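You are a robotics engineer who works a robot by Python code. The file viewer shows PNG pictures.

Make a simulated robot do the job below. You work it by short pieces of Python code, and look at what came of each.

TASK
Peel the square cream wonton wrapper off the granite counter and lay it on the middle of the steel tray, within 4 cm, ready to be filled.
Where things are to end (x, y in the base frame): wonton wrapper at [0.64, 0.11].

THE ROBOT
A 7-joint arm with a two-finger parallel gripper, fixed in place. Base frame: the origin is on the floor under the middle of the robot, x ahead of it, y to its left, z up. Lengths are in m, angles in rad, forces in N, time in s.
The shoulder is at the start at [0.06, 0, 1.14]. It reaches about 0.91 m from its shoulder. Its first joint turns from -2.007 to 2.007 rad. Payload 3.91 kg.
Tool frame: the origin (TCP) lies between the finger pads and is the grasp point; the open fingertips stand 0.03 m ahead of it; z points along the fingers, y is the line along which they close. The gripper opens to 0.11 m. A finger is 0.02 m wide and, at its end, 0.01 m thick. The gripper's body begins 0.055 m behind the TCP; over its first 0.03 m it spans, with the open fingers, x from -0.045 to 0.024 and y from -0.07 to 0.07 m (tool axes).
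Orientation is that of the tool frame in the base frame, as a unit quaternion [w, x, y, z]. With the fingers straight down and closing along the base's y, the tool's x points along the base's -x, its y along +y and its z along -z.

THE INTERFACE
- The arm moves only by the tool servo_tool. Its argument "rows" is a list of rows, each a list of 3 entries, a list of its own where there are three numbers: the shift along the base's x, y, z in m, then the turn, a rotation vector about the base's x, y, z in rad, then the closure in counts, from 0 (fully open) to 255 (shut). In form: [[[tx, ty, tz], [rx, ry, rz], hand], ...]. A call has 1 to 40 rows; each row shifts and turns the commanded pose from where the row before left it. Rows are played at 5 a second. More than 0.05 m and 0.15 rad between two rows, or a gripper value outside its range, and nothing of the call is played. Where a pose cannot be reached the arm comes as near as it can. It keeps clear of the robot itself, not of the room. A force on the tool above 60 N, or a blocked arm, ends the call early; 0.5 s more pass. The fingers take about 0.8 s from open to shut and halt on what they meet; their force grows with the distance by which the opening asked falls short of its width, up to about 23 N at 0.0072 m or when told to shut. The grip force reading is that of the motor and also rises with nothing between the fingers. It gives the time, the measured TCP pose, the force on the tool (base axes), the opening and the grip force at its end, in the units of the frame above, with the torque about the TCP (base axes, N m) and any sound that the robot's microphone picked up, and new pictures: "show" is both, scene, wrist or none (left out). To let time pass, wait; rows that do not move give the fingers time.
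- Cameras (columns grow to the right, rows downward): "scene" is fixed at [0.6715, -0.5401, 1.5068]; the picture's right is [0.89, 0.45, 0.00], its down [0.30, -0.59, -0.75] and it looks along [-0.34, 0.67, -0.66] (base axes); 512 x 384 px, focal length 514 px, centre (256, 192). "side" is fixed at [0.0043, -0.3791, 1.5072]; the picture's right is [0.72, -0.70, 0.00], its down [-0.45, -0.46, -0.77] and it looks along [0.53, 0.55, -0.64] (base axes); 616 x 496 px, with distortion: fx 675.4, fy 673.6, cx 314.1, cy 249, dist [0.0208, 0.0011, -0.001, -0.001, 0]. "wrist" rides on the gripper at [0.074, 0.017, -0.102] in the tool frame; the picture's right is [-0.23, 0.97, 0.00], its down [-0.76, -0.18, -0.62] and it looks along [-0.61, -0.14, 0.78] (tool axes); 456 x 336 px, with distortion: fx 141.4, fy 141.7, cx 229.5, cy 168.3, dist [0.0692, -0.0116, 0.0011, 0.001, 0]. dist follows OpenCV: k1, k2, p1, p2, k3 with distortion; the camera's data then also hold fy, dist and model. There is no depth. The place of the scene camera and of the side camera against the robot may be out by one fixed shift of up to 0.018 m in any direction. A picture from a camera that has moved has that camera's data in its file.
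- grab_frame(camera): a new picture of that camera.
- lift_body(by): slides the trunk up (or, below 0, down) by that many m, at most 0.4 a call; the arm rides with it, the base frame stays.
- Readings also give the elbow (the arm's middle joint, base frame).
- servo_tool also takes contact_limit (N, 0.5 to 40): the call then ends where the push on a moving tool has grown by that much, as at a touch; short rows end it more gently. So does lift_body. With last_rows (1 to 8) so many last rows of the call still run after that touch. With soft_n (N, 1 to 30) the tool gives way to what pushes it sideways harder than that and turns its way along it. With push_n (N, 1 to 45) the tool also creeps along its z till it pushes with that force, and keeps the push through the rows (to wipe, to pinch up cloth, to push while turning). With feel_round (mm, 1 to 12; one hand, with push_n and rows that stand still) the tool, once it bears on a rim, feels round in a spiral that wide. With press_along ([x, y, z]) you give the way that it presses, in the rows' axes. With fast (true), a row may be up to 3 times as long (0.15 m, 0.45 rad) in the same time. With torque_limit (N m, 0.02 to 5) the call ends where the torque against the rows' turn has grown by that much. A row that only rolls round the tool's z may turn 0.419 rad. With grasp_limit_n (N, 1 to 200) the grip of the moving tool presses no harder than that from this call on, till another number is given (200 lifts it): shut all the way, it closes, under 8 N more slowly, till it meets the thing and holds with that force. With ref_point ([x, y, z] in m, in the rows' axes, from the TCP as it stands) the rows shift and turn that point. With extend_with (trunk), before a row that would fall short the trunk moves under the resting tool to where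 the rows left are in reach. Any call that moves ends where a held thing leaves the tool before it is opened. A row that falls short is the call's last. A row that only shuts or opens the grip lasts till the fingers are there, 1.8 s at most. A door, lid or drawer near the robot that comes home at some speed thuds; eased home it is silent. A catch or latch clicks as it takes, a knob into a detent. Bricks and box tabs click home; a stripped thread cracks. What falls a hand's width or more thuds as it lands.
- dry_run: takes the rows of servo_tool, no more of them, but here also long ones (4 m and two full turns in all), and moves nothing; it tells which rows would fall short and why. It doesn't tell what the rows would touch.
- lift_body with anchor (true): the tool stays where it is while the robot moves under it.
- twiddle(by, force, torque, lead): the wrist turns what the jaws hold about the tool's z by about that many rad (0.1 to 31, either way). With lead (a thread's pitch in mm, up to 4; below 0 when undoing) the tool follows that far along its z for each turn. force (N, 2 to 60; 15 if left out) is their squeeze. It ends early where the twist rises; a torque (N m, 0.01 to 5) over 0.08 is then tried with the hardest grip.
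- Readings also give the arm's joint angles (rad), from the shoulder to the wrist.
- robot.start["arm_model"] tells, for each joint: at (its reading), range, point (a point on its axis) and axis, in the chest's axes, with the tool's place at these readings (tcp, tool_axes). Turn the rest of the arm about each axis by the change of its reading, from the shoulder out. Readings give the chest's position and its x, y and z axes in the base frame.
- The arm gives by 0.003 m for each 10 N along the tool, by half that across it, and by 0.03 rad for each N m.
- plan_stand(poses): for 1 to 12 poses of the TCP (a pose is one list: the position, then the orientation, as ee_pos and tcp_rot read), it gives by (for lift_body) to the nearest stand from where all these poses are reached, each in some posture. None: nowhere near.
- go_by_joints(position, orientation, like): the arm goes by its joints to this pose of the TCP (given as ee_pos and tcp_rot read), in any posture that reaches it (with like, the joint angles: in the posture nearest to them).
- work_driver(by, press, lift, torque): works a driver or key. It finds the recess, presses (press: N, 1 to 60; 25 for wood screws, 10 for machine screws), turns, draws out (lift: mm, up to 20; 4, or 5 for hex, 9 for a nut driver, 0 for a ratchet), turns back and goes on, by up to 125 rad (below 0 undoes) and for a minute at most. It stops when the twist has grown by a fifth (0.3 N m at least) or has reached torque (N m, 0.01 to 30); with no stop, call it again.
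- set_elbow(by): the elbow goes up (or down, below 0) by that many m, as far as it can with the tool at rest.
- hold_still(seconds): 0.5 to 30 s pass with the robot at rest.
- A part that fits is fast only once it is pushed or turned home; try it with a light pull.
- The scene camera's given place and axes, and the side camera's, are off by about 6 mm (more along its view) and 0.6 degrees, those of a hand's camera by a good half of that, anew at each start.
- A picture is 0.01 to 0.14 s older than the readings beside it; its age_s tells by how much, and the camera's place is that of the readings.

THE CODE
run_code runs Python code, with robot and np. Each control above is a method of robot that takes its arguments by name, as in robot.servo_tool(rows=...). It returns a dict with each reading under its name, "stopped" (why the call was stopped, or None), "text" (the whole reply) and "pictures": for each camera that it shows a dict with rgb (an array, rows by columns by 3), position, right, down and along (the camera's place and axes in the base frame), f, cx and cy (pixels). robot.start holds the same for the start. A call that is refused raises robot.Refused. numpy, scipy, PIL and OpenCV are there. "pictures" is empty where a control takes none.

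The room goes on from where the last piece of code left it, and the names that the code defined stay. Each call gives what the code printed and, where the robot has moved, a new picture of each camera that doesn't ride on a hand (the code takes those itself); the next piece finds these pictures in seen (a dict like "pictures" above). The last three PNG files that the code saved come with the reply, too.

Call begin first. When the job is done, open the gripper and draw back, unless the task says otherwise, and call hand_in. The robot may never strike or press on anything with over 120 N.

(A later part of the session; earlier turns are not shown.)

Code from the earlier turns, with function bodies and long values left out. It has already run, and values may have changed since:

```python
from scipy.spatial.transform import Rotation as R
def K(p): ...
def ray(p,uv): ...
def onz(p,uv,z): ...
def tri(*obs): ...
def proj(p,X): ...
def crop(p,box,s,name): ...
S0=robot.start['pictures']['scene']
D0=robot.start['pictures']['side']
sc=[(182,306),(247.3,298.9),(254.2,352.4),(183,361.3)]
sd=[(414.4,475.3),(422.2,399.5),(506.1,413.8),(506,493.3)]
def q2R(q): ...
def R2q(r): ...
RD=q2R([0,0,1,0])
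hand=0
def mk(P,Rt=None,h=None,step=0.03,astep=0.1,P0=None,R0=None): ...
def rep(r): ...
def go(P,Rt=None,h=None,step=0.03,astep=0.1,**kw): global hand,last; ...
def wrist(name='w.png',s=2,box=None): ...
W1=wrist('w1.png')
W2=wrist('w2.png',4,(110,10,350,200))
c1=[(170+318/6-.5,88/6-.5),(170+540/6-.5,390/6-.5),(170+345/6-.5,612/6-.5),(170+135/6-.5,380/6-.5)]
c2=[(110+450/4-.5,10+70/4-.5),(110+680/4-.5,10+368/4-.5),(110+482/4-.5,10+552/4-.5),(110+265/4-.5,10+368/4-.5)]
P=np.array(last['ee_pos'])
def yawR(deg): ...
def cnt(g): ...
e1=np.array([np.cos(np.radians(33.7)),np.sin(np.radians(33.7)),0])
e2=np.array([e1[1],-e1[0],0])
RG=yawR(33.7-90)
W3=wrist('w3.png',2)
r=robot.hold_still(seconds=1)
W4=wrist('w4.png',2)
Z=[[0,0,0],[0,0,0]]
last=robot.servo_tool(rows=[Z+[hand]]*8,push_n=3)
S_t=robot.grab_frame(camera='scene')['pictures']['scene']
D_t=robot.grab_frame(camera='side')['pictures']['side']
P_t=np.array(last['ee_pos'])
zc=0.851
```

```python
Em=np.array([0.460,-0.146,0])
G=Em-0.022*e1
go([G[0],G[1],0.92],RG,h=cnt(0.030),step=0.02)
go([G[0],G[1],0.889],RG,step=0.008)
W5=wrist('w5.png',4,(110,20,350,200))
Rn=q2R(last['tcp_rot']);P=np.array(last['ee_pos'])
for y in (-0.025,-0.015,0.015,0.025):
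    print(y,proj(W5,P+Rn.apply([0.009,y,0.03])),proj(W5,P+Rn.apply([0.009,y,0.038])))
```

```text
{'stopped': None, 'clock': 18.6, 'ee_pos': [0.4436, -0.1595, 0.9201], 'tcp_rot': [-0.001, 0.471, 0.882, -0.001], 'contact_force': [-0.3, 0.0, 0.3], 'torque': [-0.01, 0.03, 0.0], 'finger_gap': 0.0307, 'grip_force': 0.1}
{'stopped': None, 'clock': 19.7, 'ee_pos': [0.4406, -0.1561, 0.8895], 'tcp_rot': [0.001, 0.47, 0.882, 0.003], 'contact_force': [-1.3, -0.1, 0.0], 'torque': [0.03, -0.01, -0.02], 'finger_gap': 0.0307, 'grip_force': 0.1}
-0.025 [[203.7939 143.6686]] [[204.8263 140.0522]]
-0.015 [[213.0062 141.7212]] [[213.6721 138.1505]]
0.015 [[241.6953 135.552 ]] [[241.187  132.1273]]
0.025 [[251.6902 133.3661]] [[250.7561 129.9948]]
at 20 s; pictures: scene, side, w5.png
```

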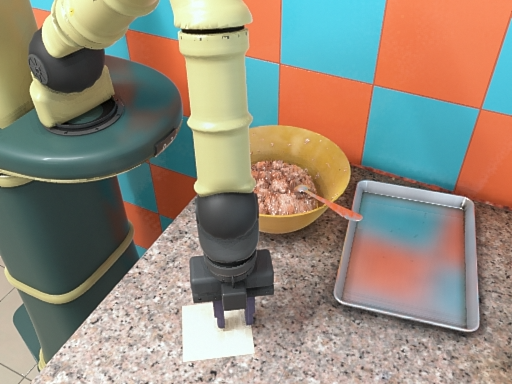

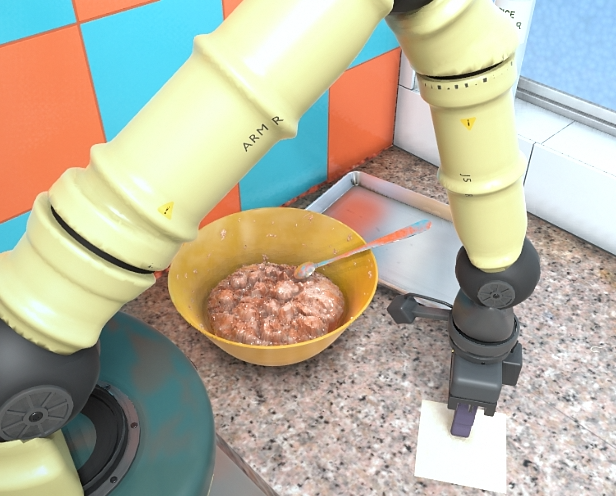

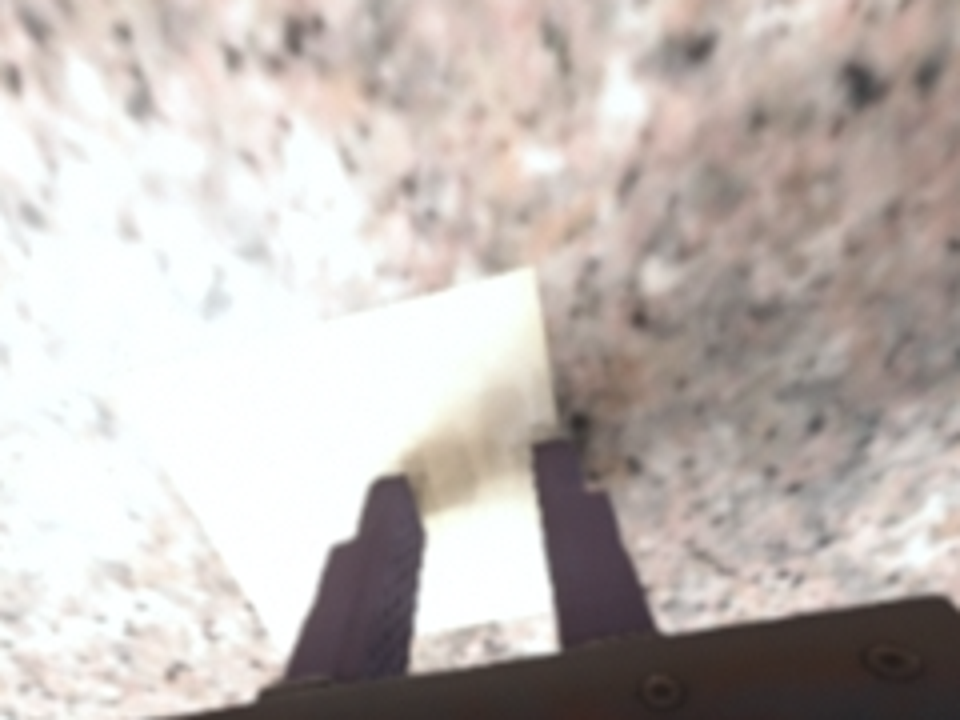

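```python
last=robot.servo_tool(rows=[[[0,0,-0.001],[0,0,0],hand]]*6);rep(last)
last=robot.servo_tool(rows=[Z+[hand]]*10,push_n=3);rep(last)
Wa=wrist('wa.png',6,(150,70,310,190))
hs=[cnt(g) for g in (0.027,0.0235,0.020,0.0165)]
last=robot.servo_tool(rows=[Z+[h] for h in hs]+[Z+[hs[-1]]]*2,push_n=3);hand=hs[-1];rep(last)
Wb=wrist('wb.png',6,(150,70,310,190))
crop(robot.grab_frame(camera='scene')['pictures']['scene'],(170,280,280,370),8,'a.png')
```

```text
{'stopped': None, 'clock': 21.2, 'ee_pos': [0.441, -0.1575, 0.8832], 'tcp_rot': [0.001, 0.47, 0.882, 0.003], 'contact_force': [-0.1, -0.1, -0.2], 'torque': [-0.04, -0.03, 0.0], 'finger_gap': 0.0307, 'grip_force': 0.1}
{'stopped': None, 'clock': 23.4, 'ee_pos': [0.4409, -0.1579, 0.8809], 'tcp_rot': [0.0, 0.471, 0.882, 0.003], 'contact_force': [-0.9, 0.7, 3.1], 'torque': [-0.05, 0.06, 0.0], 'finger_gap': 0.0308, 'grip_force': 0.0}
{'stopped': None, 'clock': 25.7, 'ee_pos': [0.4408, -0.158, 0.8809], 'tcp_rot': [0.002, 0.471, 0.882, 0.004], 'contact_force': [0.4, -0.5, 0.3], 'torque': [0.0, 0.01, 0.0], 'finger_gap': 0.0159, 'grip_force': 0.0}
at 26 s; pictures: scene, side, wa.png, wb.png, a.png
```

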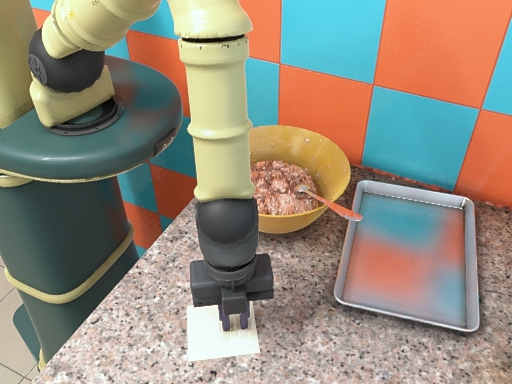

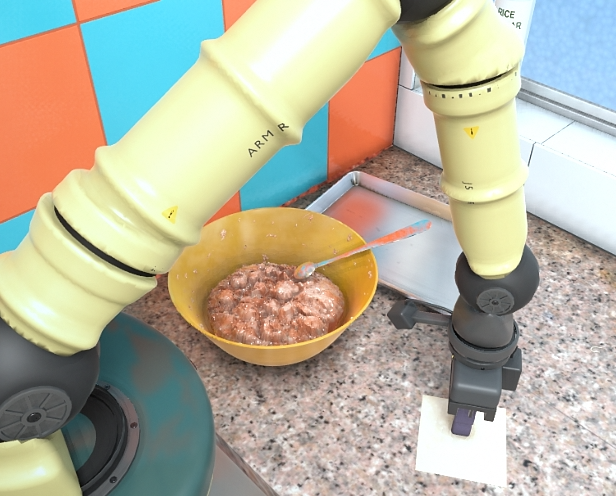

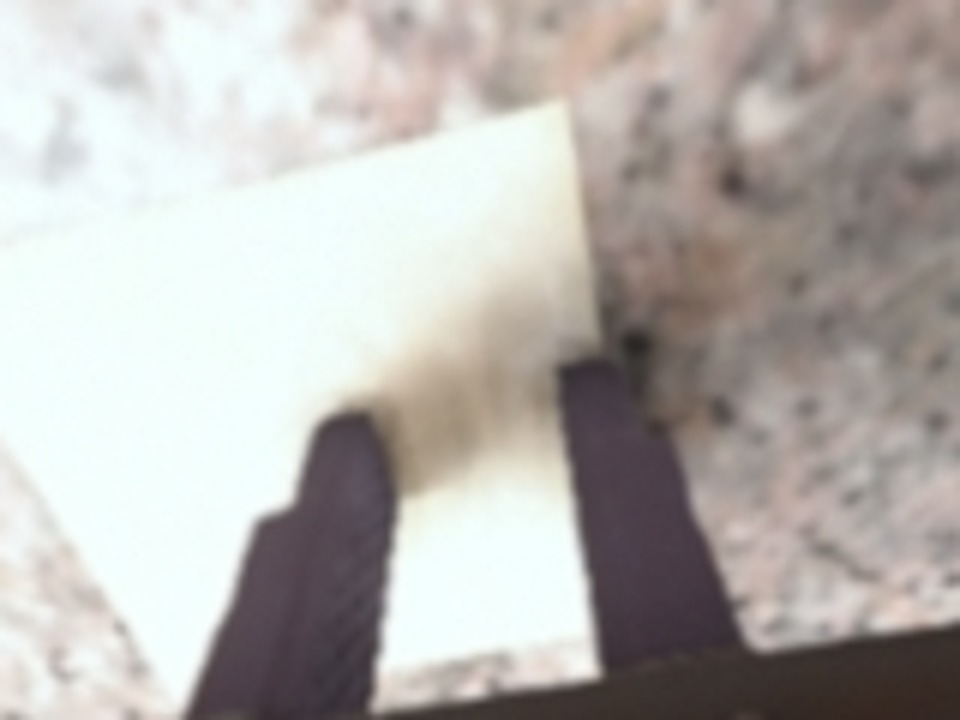

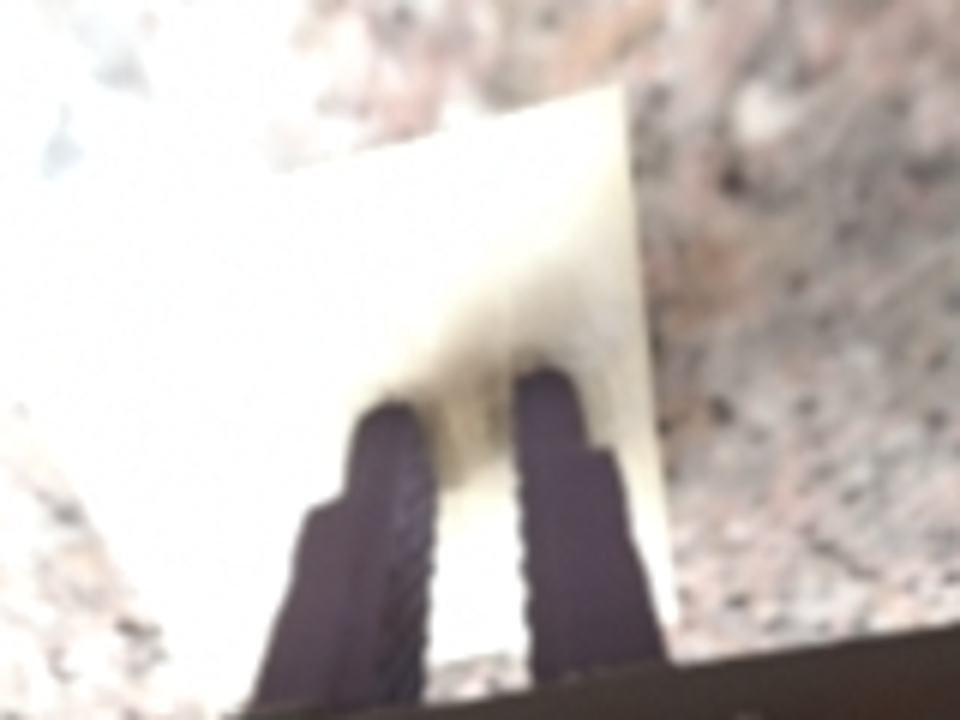

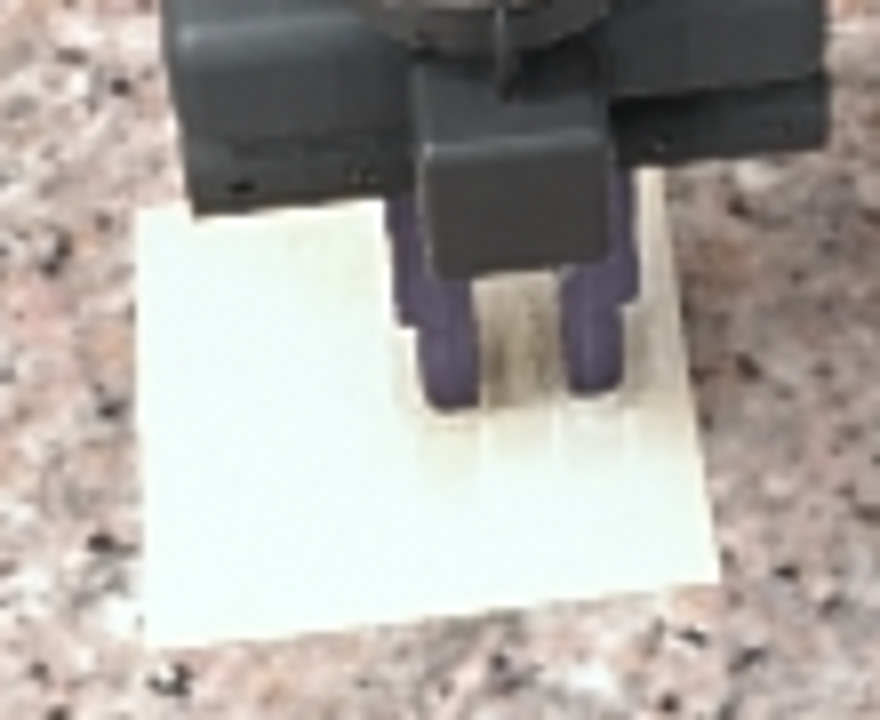

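```python
def tilt(r=None):
    r=r or last; return q2R(r['tcp_rot']).apply([0,1,0])[2]
def meanFT(n=6):
    F=[];T=[]
    for i in range(n):
        r=robot.hold_still(seconds=0.5);F.append(r['contact_force']);T.append(r['torque'])
    return np.mean(F,0),np.mean(T,0),r
print('tilt (y-axis z comp)',tilt())
last=robot.servo_tool(rows=[[[0,0,0.003],[0,0,0],hand]]*3);rep(last)
hand=cnt(0.034)
d=0.005*e1
last=robot.servo_tool(rows=[[[d[0],d[1],0],[0,0,0],hand]]+[Z+[hand]]*2);rep(last)
F0,T0,r=meanFT();print('free',F0,T0,tilt(r))
last=robot.servo_tool(rows=[[[0,0,-0.001],[0,0,0],hand]]*7);rep(last)
last=robot.servo_tool(rows=[Z+[hand]]*10,push_n=5);rep(last)
def bal():
    F,T,r=meanFT();F=F-F0;T=T-T0
    T=T-np.cross([0,0,-0.03],F)
    rr=np.array([-T[1],T[0],0])/F[2]
    print('F',F,'centre of push along e1,e2',rr@e1,rr@e2,'tilt',tilt(r),r['ee_pos'])
bal()
Wa=wrist('wa.png',6,(150,70,310,190))
```

```text
tilt (y-axis z comp) 0.008941922513340368
{'stopped': None, 'clock': 26.8, 'ee_pos': [0.4409, -0.1576, 0.8912], 'tcp_rot': [0.003, 0.471, 0.882, 0.005], 'contact_force': [0.0, 0.1, -0.5], 'torque': [0.04, -0.01, 0.01], 'finger_gap': 0.0159, 'grip_force': 0.0}
{'stopped': None, 'clock': 27.4, 'ee_pos': [0.4448, -0.1556, 0.8895], 'tcp_rot': [0.002, 0.471, 0.882, 0.004], 'contact_force': [0.6, 0.6, -0.2], 'torque': [-0.01, -0.02, 0.01], 'finger_gap': 0.0337, 'grip_force': 0.0}
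free [-0.     -0.0333 -0.2167] [-0.0083 -0.0083 -0.0083] 0.011648341316604636
{'stopped': None, 'clock': 32.2, 'ee_pos': [0.4466, -0.1541, 0.8829], 'tcp_rot': [0.002, 0.471, 0.882, 0.004], 'contact_force': [0.1, -0.2, 0.0], 'torque': [0.0, -0.04, -0.01], 'finger_gap': 0.0337, 'grip_force': 0.1}
{'stopped': None, 'clock': 34.3, 'ee_pos': [0.446, -0.1564, 0.8831], 'tcp_rot': [0.002, 0.471, 0.882, 0.003], 'contact_force': [0.1, 0.4, 3.2], 'torque': [0.01, 0.07, 0.0], 'finger_gap': 0.0337, 'grip_force': 0.0}
F [0.1333 0.     3.9167] centre of push along e1,e2 -0.02256484098056864 -0.00481918157479554 tilt 0.007177593425740514 [0.446, -0.1564, 0.8831]
at 37 s; pictures: scene, side, wa.png
```

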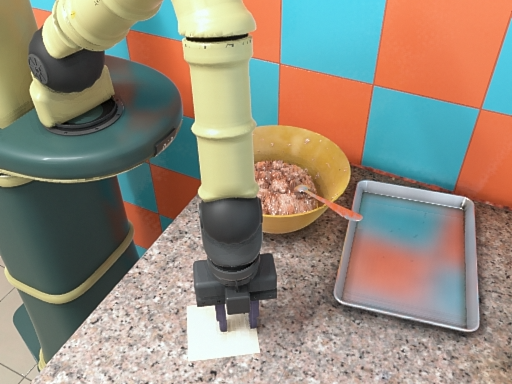

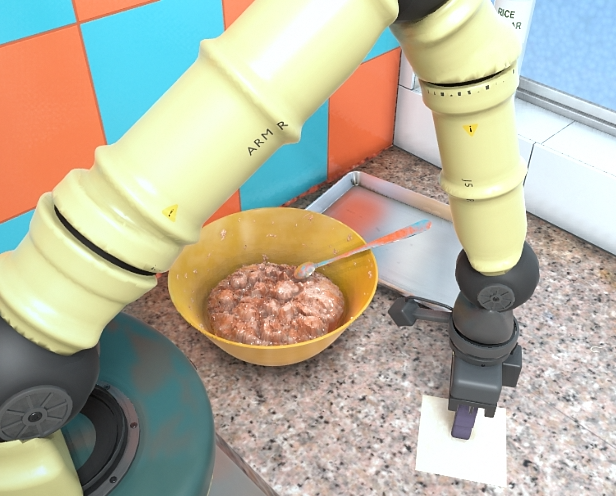

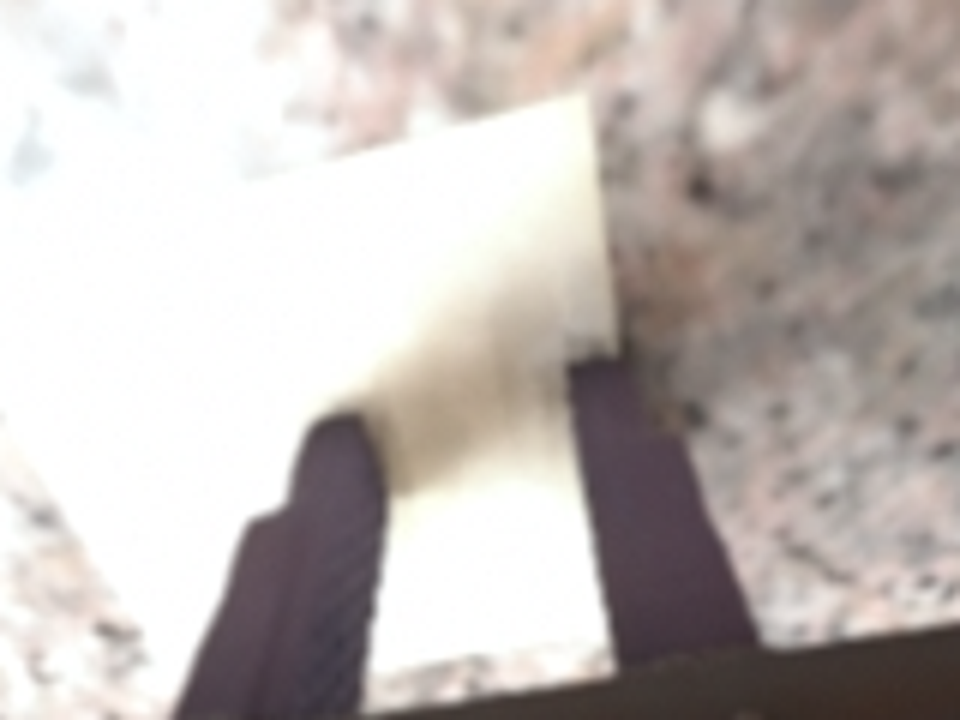

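```python
for i in range(2):
    last=robot.servo_tool(rows=[[[0,0,0],(-0.005*e2).tolist(),hand]]*2+[Z+[hand]]*8,push_n=5);rep(last)
    bal()
Wa=wrist('wa.png',6,(150,70,310,190))
crop(robot.grab_frame(camera='scene')['pictures']['scene'],(170,280,280,370),8,'a.png')
```

```text
{'stopped': None, 'clock': 39.5, 'ee_pos': [0.4462, -0.1563, 0.883], 'tcp_rot': [0.0, 0.47, 0.882, 0.0], 'contact_force': [-0.5, 0.2, 3.0], 'torque': [0.01, 0.0, 0.02], 'finger_gap': 0.0335, 'grip_force': 0.0}
F [-0.4  -0.3   3.35] centre of push along e1,e2 0.005298576035731162 0.00030448580747113917 tilt 0.0 [0.4462, -0.1563, 0.883]
{'stopped': None, 'clock': 44.7, 'ee_pos': [0.446, -0.1547, 0.8818], 'tcp_rot': [-0.004, 0.471, 0.882, -0.005], 'contact_force': [-1.1, -0.1, 4.7], 'torque': [0.06, -0.06, 0.03], 'finger_gap': 0.0335, 'grip_force': 0.1}
F [-0.55   -0.2667  5.9667] centre of push along e1,e2 0.021328384231181635 -0.0018246440876262277 tilt -0.012590442545853894 [0.446, -0.1547, 0.8818]
at 48 s; pictures: scene, side, wa.png, a.png
```

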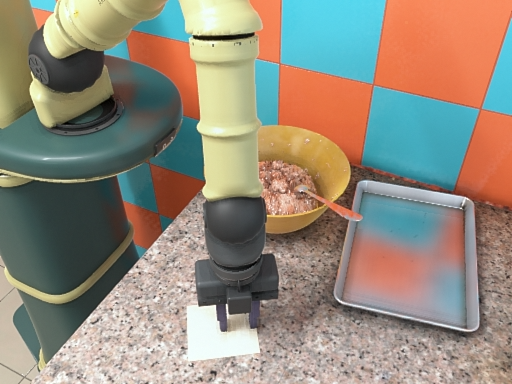

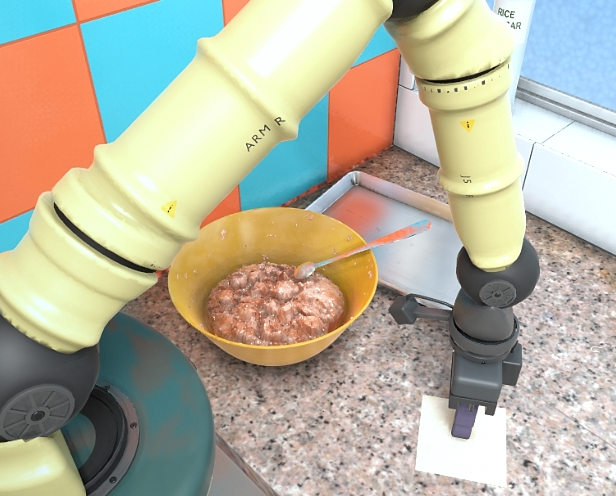

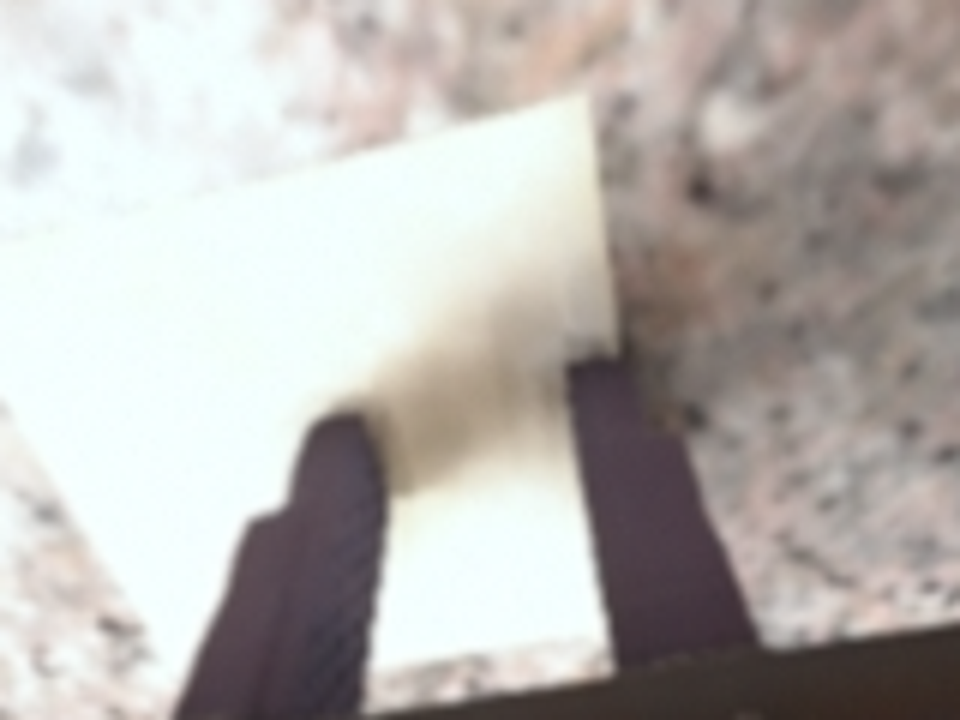

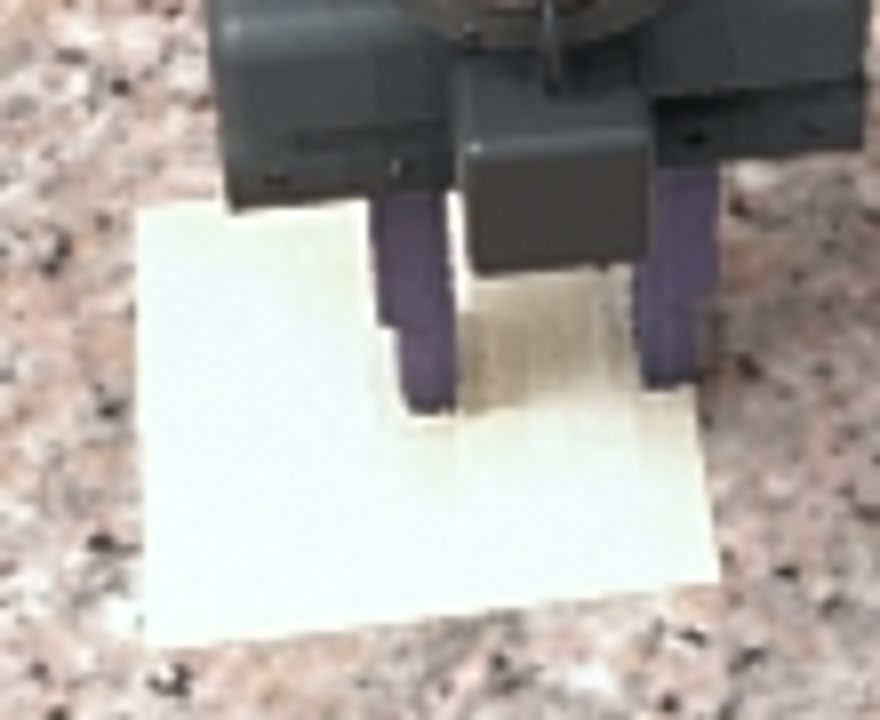

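```python
last=robot.servo_tool(rows=[[[0,0,0],(0.005*e2).tolist(),hand]]*2+[Z+[hand]]*8,push_n=6);rep(last)
bal()
```

```text
{'stopped': None, 'clock': 49.9, 'ee_pos': [0.4456, -0.1549, 0.8816], 'tcp_rot': [0.0, 0.471, 0.882, 0.0], 'contact_force': [-0.1, 0.0, 6.0], 'torque': [0.02, 0.0, -0.01], 'finger_gap': 0.0335, 'grip_force': 0.0}
F [0.0333 0.5667 6.3333] centre of push along e1,e2 -0.001984476030590825 -0.0044233482802809275 tilt 0.0 [0.4456, -0.1549, 0.8816]
at 53 s; pictures: scene, side
```

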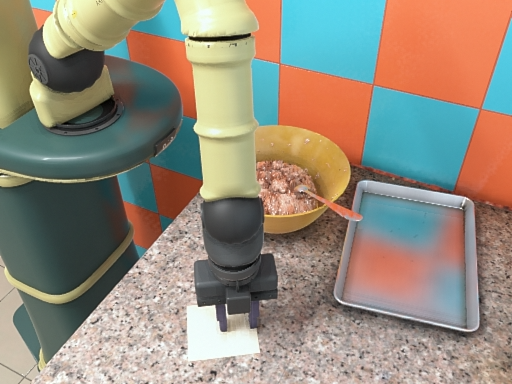

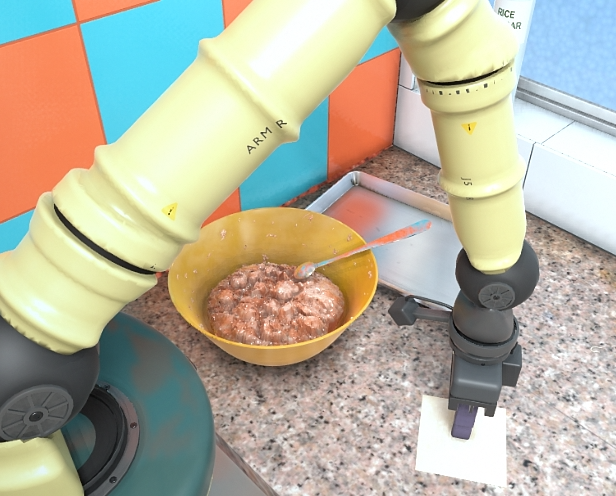

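```python
hs=[cnt(g) for g in (0.030,0.026,0.022)]
last=robot.servo_tool(rows=[Z+[h] for h in hs]+[Z+[hs[-1]]]*2);hand=hs[-1];rep(last)
bal()
Wb=wrist('wb.png',6,(150,70,310,190))
crop(robot.grab_frame(camera='scene')['pictures']['scene'],(170,280,280,370),8,'a.png')
```

```text
{'stopped': None, 'clock': 54.4, 'ee_pos': [0.4456, -0.155, 0.8816], 'tcp_rot': [0.001, 0.472, 0.882, 0.0], 'contact_force': [0.2, 0.0, 5.9], 'torque': [0.01, 0.02, -0.03], 'finger_gap': 0.0215, 'grip_force': 0.1}
F [-0.1167  0.05    6.1167] centre of push along e1,e2 -0.004873556147428941 -0.0049205973477712914 tilt 0.0009433311781946603 [0.4456, -0.155, 0.8816]
at 57 s; pictures: scene, side, wb.png, a.png
```

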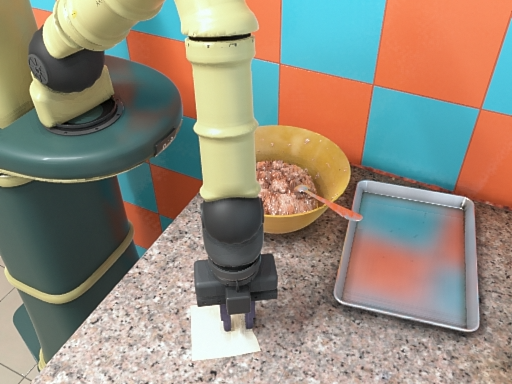

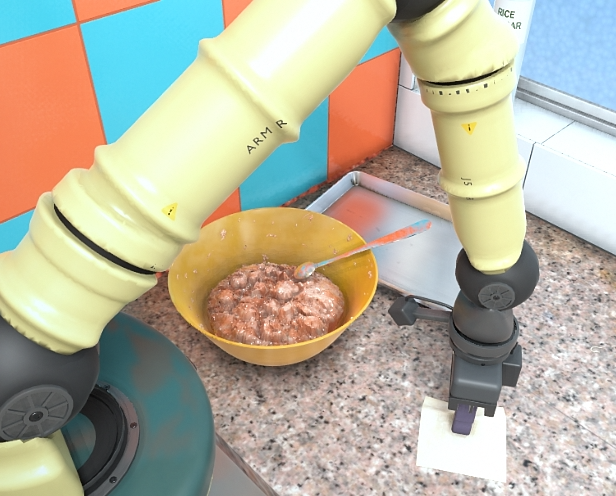

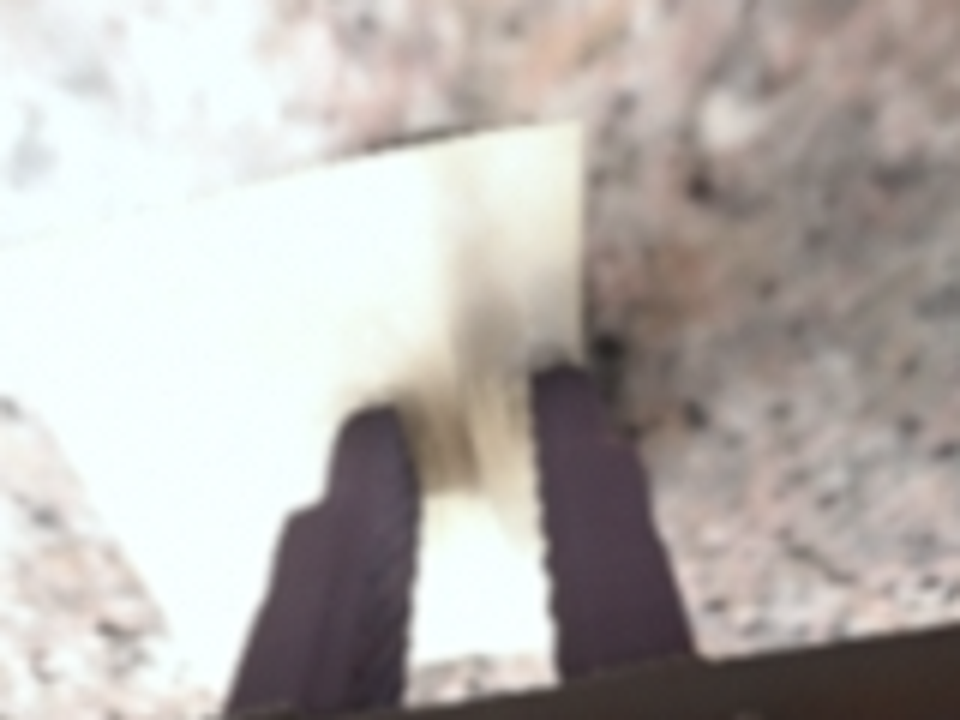

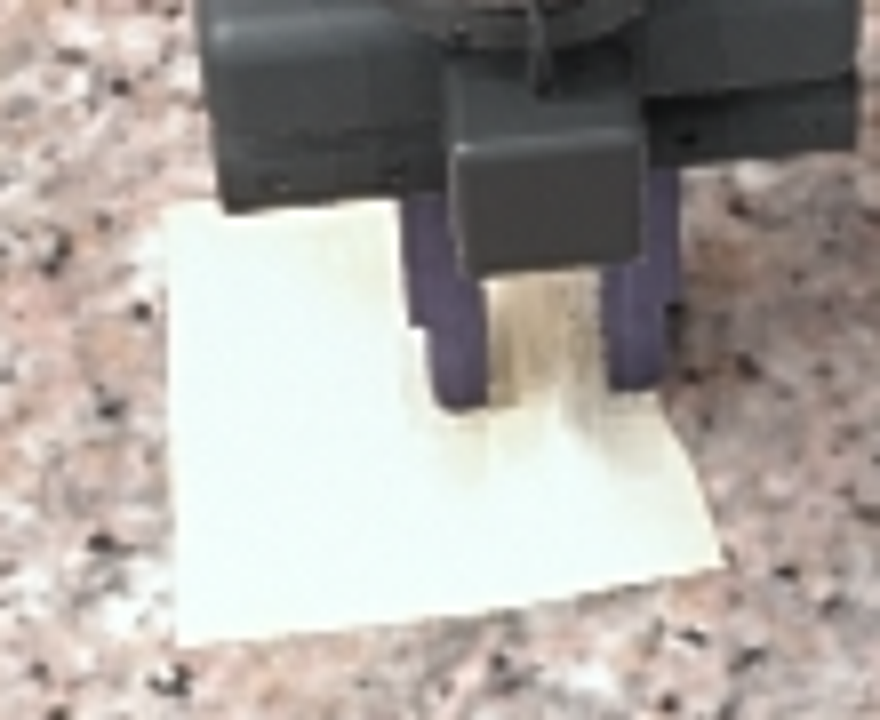

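```python
for gs in [(0.018,0.014,0.010),(0.0065,)]:
    hs=[cnt(g) for g in gs]
    last=robot.servo_tool(rows=[Z+[h] for h in hs]+[Z+[hs[-1]]]*2);hand=hs[-1];rep(last)
Wb=wrist('wb.png',6,(150,70,310,190))
crop(robot.grab_frame(camera='scene')['pictures']['scene'],(170,280,280,370),8,'a.png')
crop(robot.grab_frame(camera='side')['pictures']['side'],(400,380,530,496),7,'b.png')
```

```text
{'stopped': None, 'clock': 59.2, 'ee_pos': [0.4455, -0.1549, 0.8816], 'tcp_rot': [-0.001, 0.474, 0.881, -0.003], 'contact_force': [-0.2, 0.3, 6.4], 'torque': [0.04, -0.02, -0.03], 'finger_gap': 0.0105, 'grip_force': 0.0}
{'stopped': None, 'clock': 60.2, 'ee_pos': [0.4452, -0.1552, 0.8808], 'tcp_rot': [0.0, 0.473, 0.881, -0.002], 'contact_force': [0.5, -0.6, 5.8], 'torque': [0.01, 0.0, -0.02], 'finger_gap': 0.0069, 'grip_force': 0.1}
at 60 s; pictures: scene, side, wb.png, a.png, b.png
```

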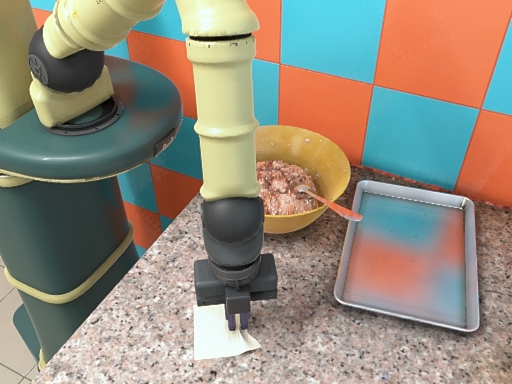

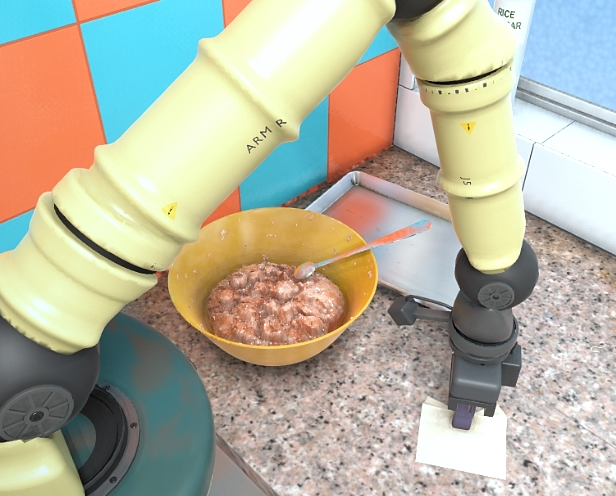

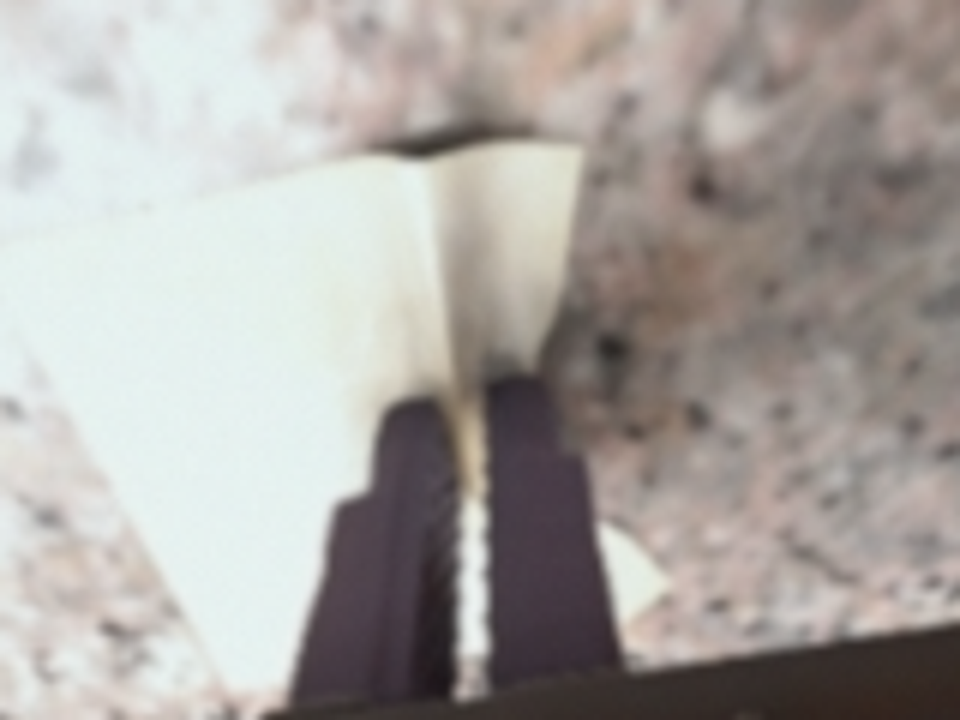

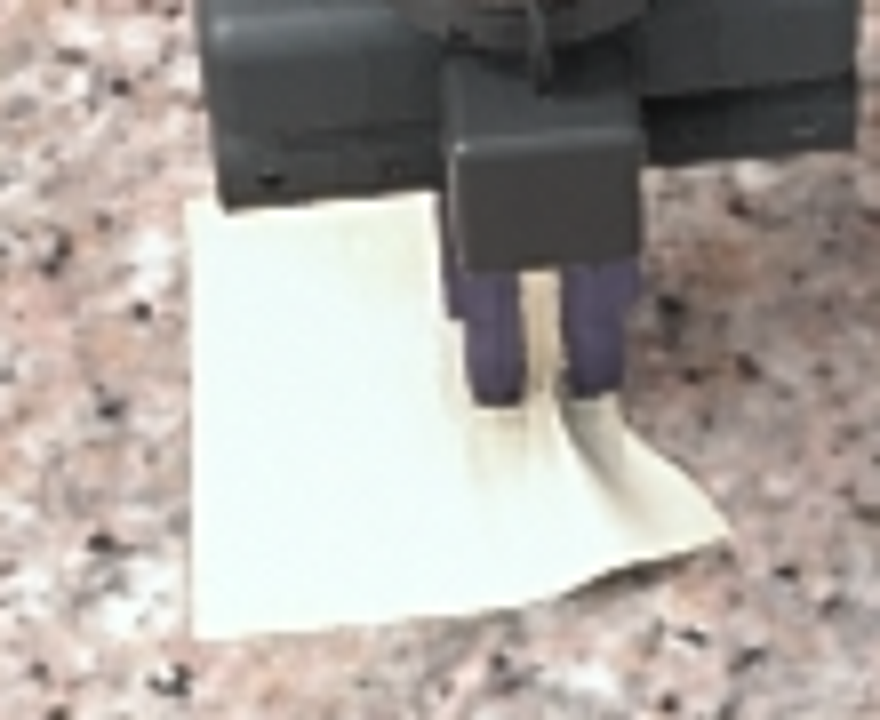

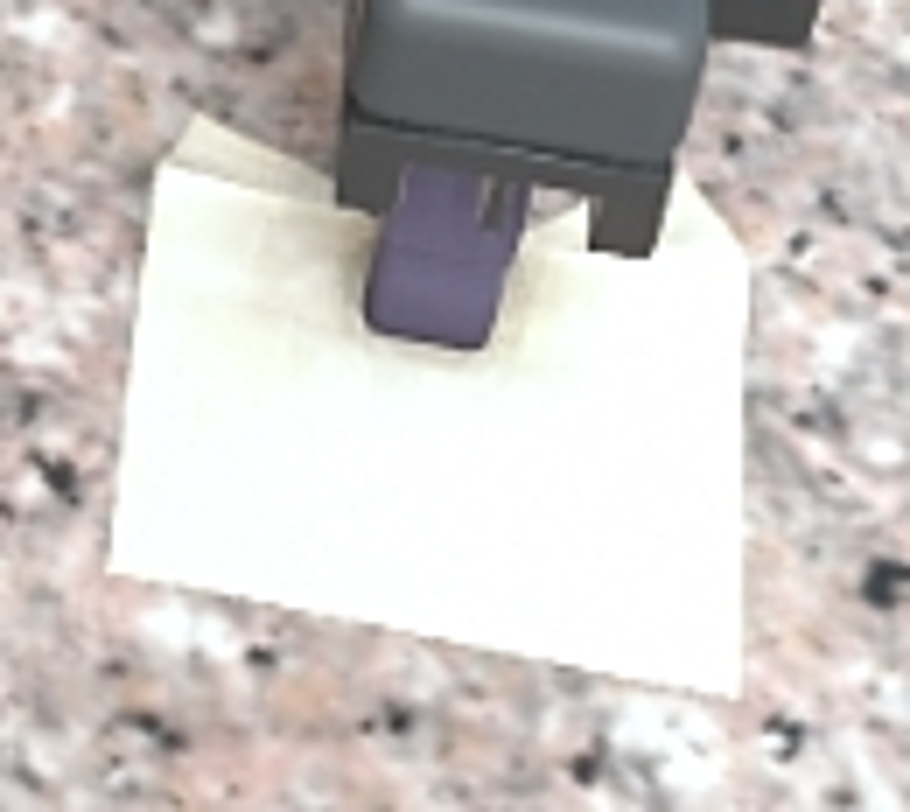

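```python
hand=253
last=robot.servo_tool(rows=[Z+[hand]]*4);rep(last)
print(last['text'])
Wb=wrist('wb.png',6,(150,70,310,190))
```

```text
{'stopped': None, 'clock': 61.4, 'ee_pos': [0.4452, -0.1553, 0.8808], 'tcp_rot': [0.002, 0.473, 0.881, -0.002], 'contact_force': [-0.2, 0.9, 5.5], 'torque': [0.03, -0.04, 0.02], 'finger_gap': 0.0022, 'grip_force': 19.9}
clock: 61.4
ee_pos: [0.4452, -0.1553, 0.8808]
tcp_rot: [0.002, 0.473, 0.881, -0.002]
contact_force: [-0.2, 0.9, 5.5]
mean force: [0.01, 0.09, 5.73]
torque: [0.03, -0.04, 0.02]
finger_gap: 0.0022
grip_force: 19.9
joint angles: [0.197, 0.824, -0.236, 2.1, 0.641, 0.286, 0.005]
elbow: [0.3589, -0.0696, 1.3805]
joints allow a turn about the tool's z of: [3.491, -4.712]
trunk travel left (down, up): [-0.724, 0.266]
chest position: [-0.0, -0.0001, 1.1395]
chest axes: [[1.0, -0.0002, 0.0001], [0.0002, 1.0, -0.0001], [-0.0001, 0.0001, 1.0]]
at 61 s; pictures: scene, side, wb.png
```

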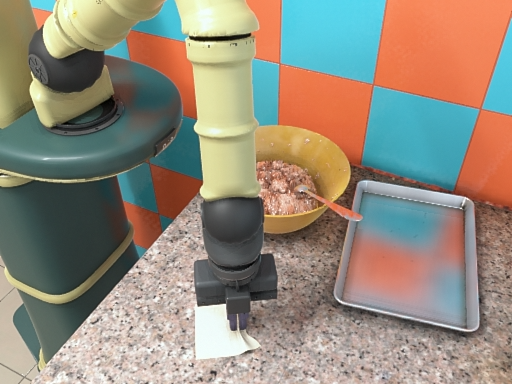

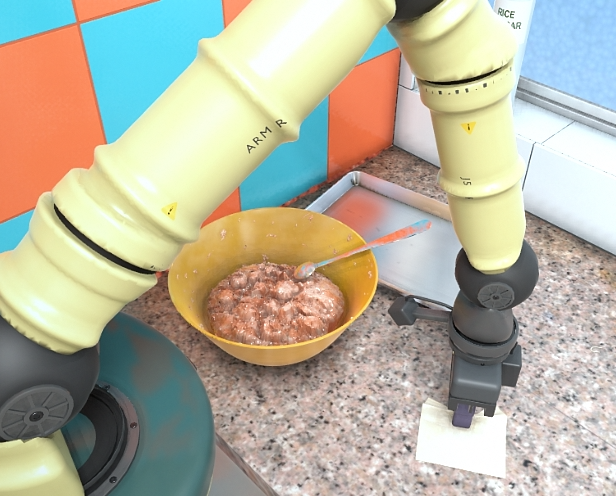

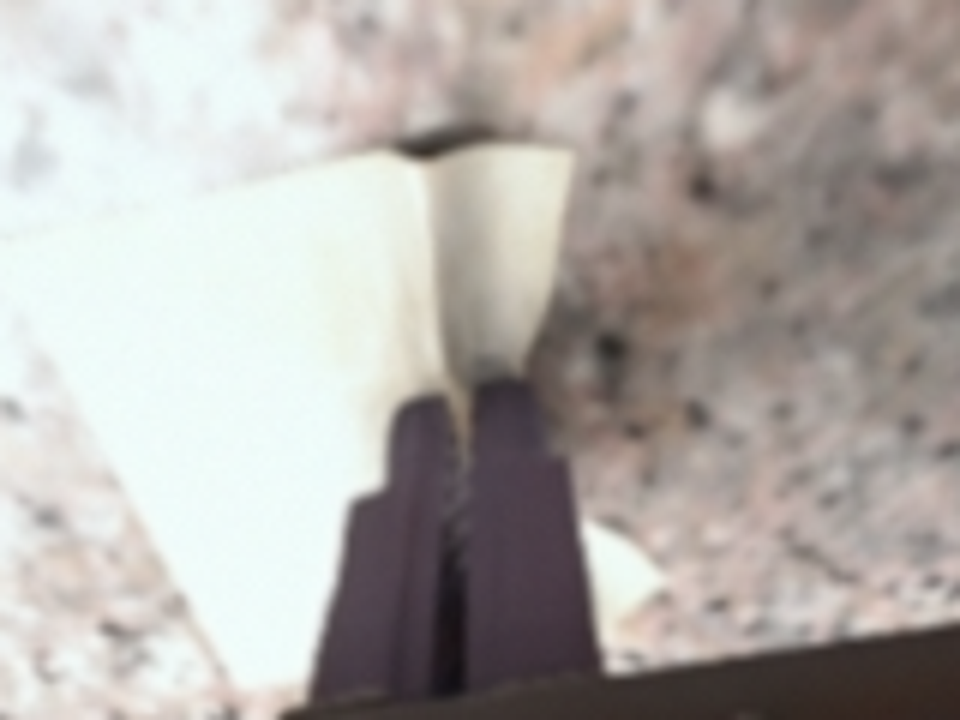

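```python
last=robot.servo_tool(rows=[Z+[hand]]*4,grasp_limit_n=7);rep(last)
d=-0.0008*e1
last=robot.servo_tool(rows=[[[0,0,0.001],[0,0,0],hand]]*3+[[[d[0],d[1],0.003],[0,0,0],hand]]*7);rep(last)
Wb=wrist('wb.png',6,(150,70,310,190))
crop(robot.grab_frame(camera='scene')['pictures']['scene'],(170,280,280,370),8,'a.png')
crop(robot.grab_frame(camera='side')['pictures']['side'],(400,380,530,496),7,'b.png')
```

```text
{'stopped': None, 'clock': 62.3, 'ee_pos': [0.4452, -0.1553, 0.8808], 'tcp_rot': [0.001, 0.473, 0.881, -0.001], 'contact_force': [0.4, 0.6, 4.7], 'torque': [0.04, 0.03, 0.02], 'finger_gap': 0.0023, 'grip_force': 7.3}
{'stopped': None, 'clock': 64.6, 'ee_pos': [0.4415, -0.1577, 0.9037], 'tcp_rot': [0.001, 0.473, 0.881, -0.001], 'contact_force': [0.7, -0.5, 1.0], 'torque': [0.01, 0.0, 0.02], 'finger_gap': 0.0023, 'grip_force': 7.3}
at 65 s; pictures: scene, side, wb.png, a.png, b.png
```

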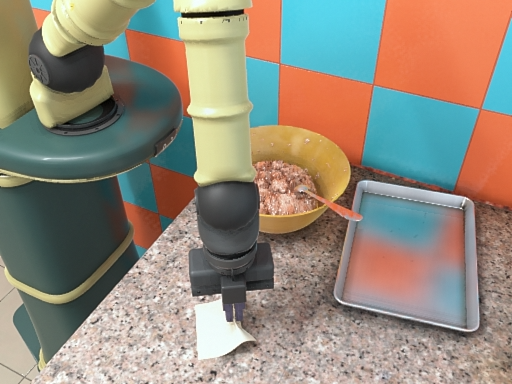

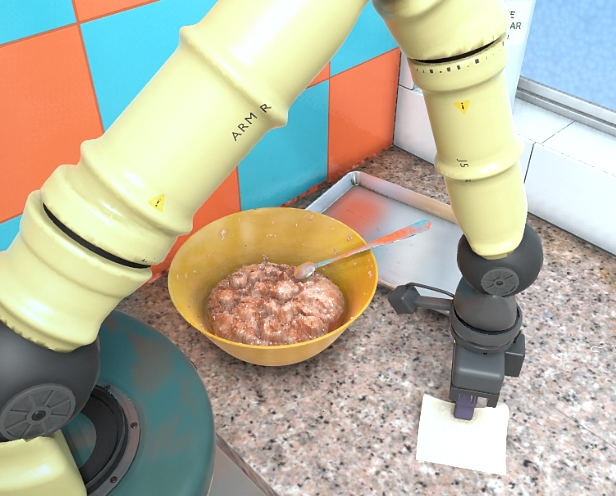

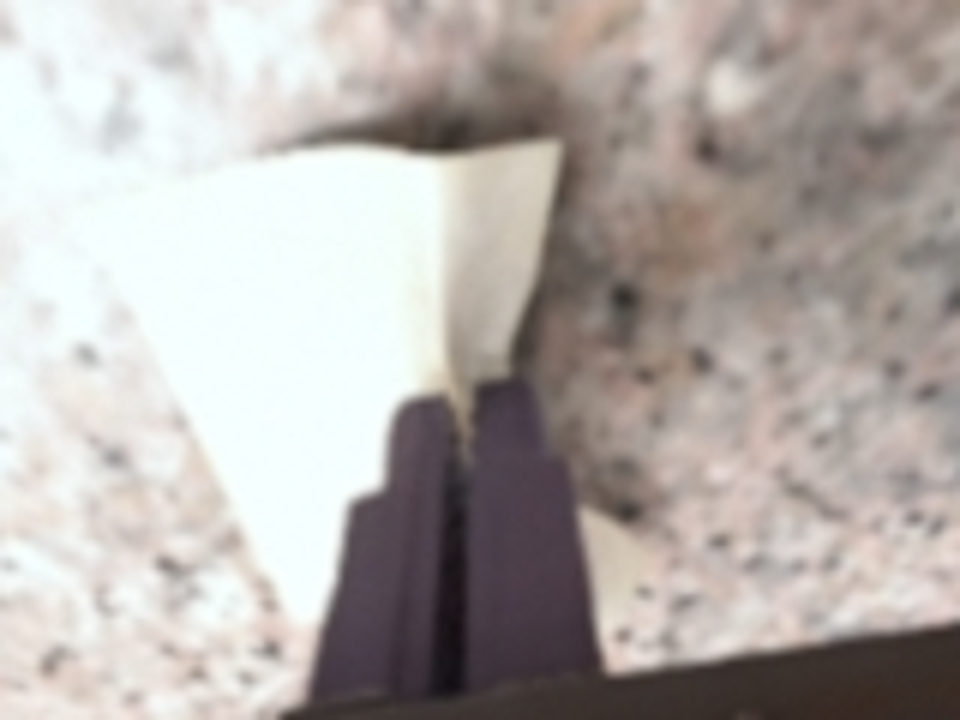

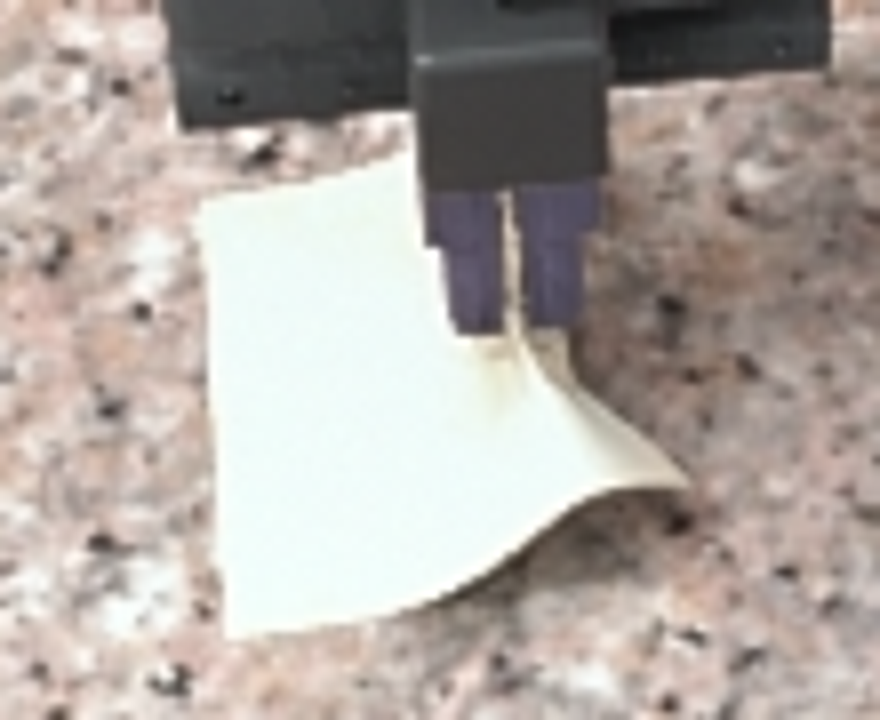

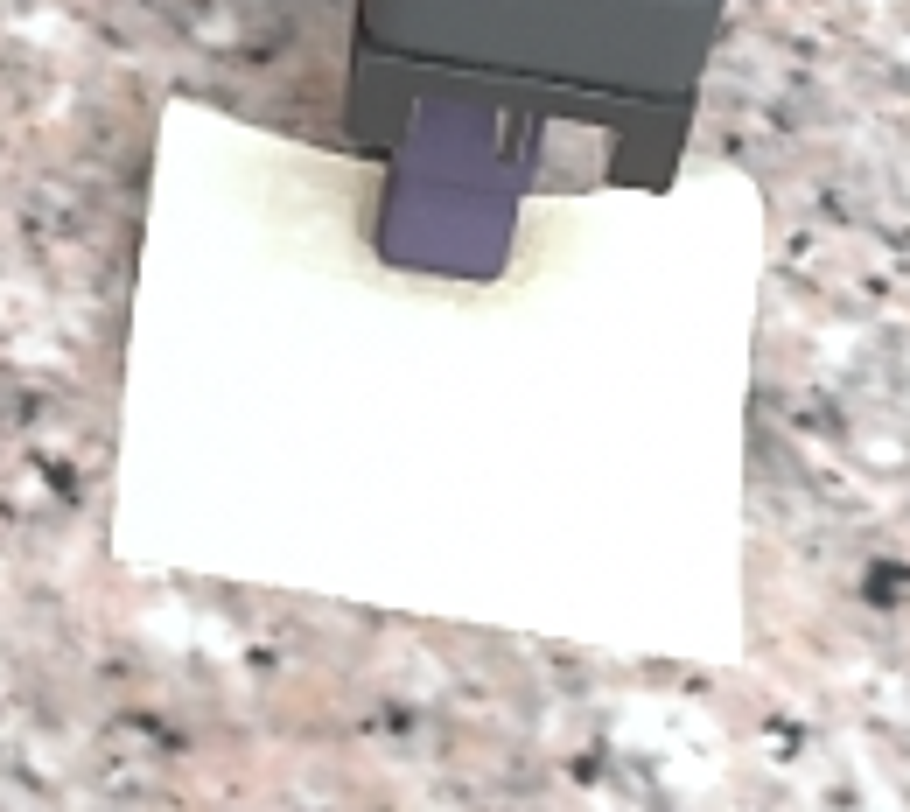

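```python
d=-0.001*e1
last=robot.servo_tool(rows=[[[d[0],d[1],0.004],[0,0,0],hand]]*12+[[[0,0,0.006],[0,0,0],hand]]*8);rep(last)
Wb=wrist('wb.png',4,(110,20,350,200))
crop(robot.grab_frame(camera='scene')['pictures']['scene'],(160,230,300,370),6,'a.png')
off=np.array([-0.007,0.005,-0.011])
def onzS(p,uv,z): return onz(p,uv,z-off[2])+off
print('wall',onzS(S0,(455,192),0.85),onzS(S0,(360,168),0.85),onzS(D0,(394,147),0.85))
print('sill',onzS(D0,(518,207),0.85),onzS(D0,(615,255),0.85))
print('tray rim',[onzS(S0,uv,0.873) for uv in [(358,179),(474,197),(480,333),(333,301)]])
print(robot.dry_run(rows=mk([0.68,-0.15,1.0],yawR(-80),step=1,astep=1)+[[[0,0.27,0],[0,0,0],hand],[[0,0,-0.12],[0,0,0],hand]])['text'])
```

```text
{'stopped': None, 'clock': 69.0, 'ee_pos': [0.4299, -0.1638, 0.9987], 'tcp_rot': [0.002, 0.473, 0.881, -0.002], 'contact_force': [1.2, 0.7, 0.5], 'torque': [0.01, 0.01, 0.01], 'finger_gap': 0.0023, 'grip_force': 7.1}
wall [0.6731 0.2943 0.85  ] [0.4882 0.2837 0.85  ] [0.8416 0.285  0.85  ]
sill [0.844  0.0257 0.85  ] [ 0.8428 -0.1398  0.85  ]
tray rim [array([0.5016, 0.2207, 0.873 ]), array([0.7063, 0.2662, 0.873 ]), array([ 0.7605, -0.0266,  0.873 ]), array([ 0.5574, -0.0672,  0.873 ])]
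every row is in reach
at 69 s; pictures: scene, side, wb.png, a.png
```

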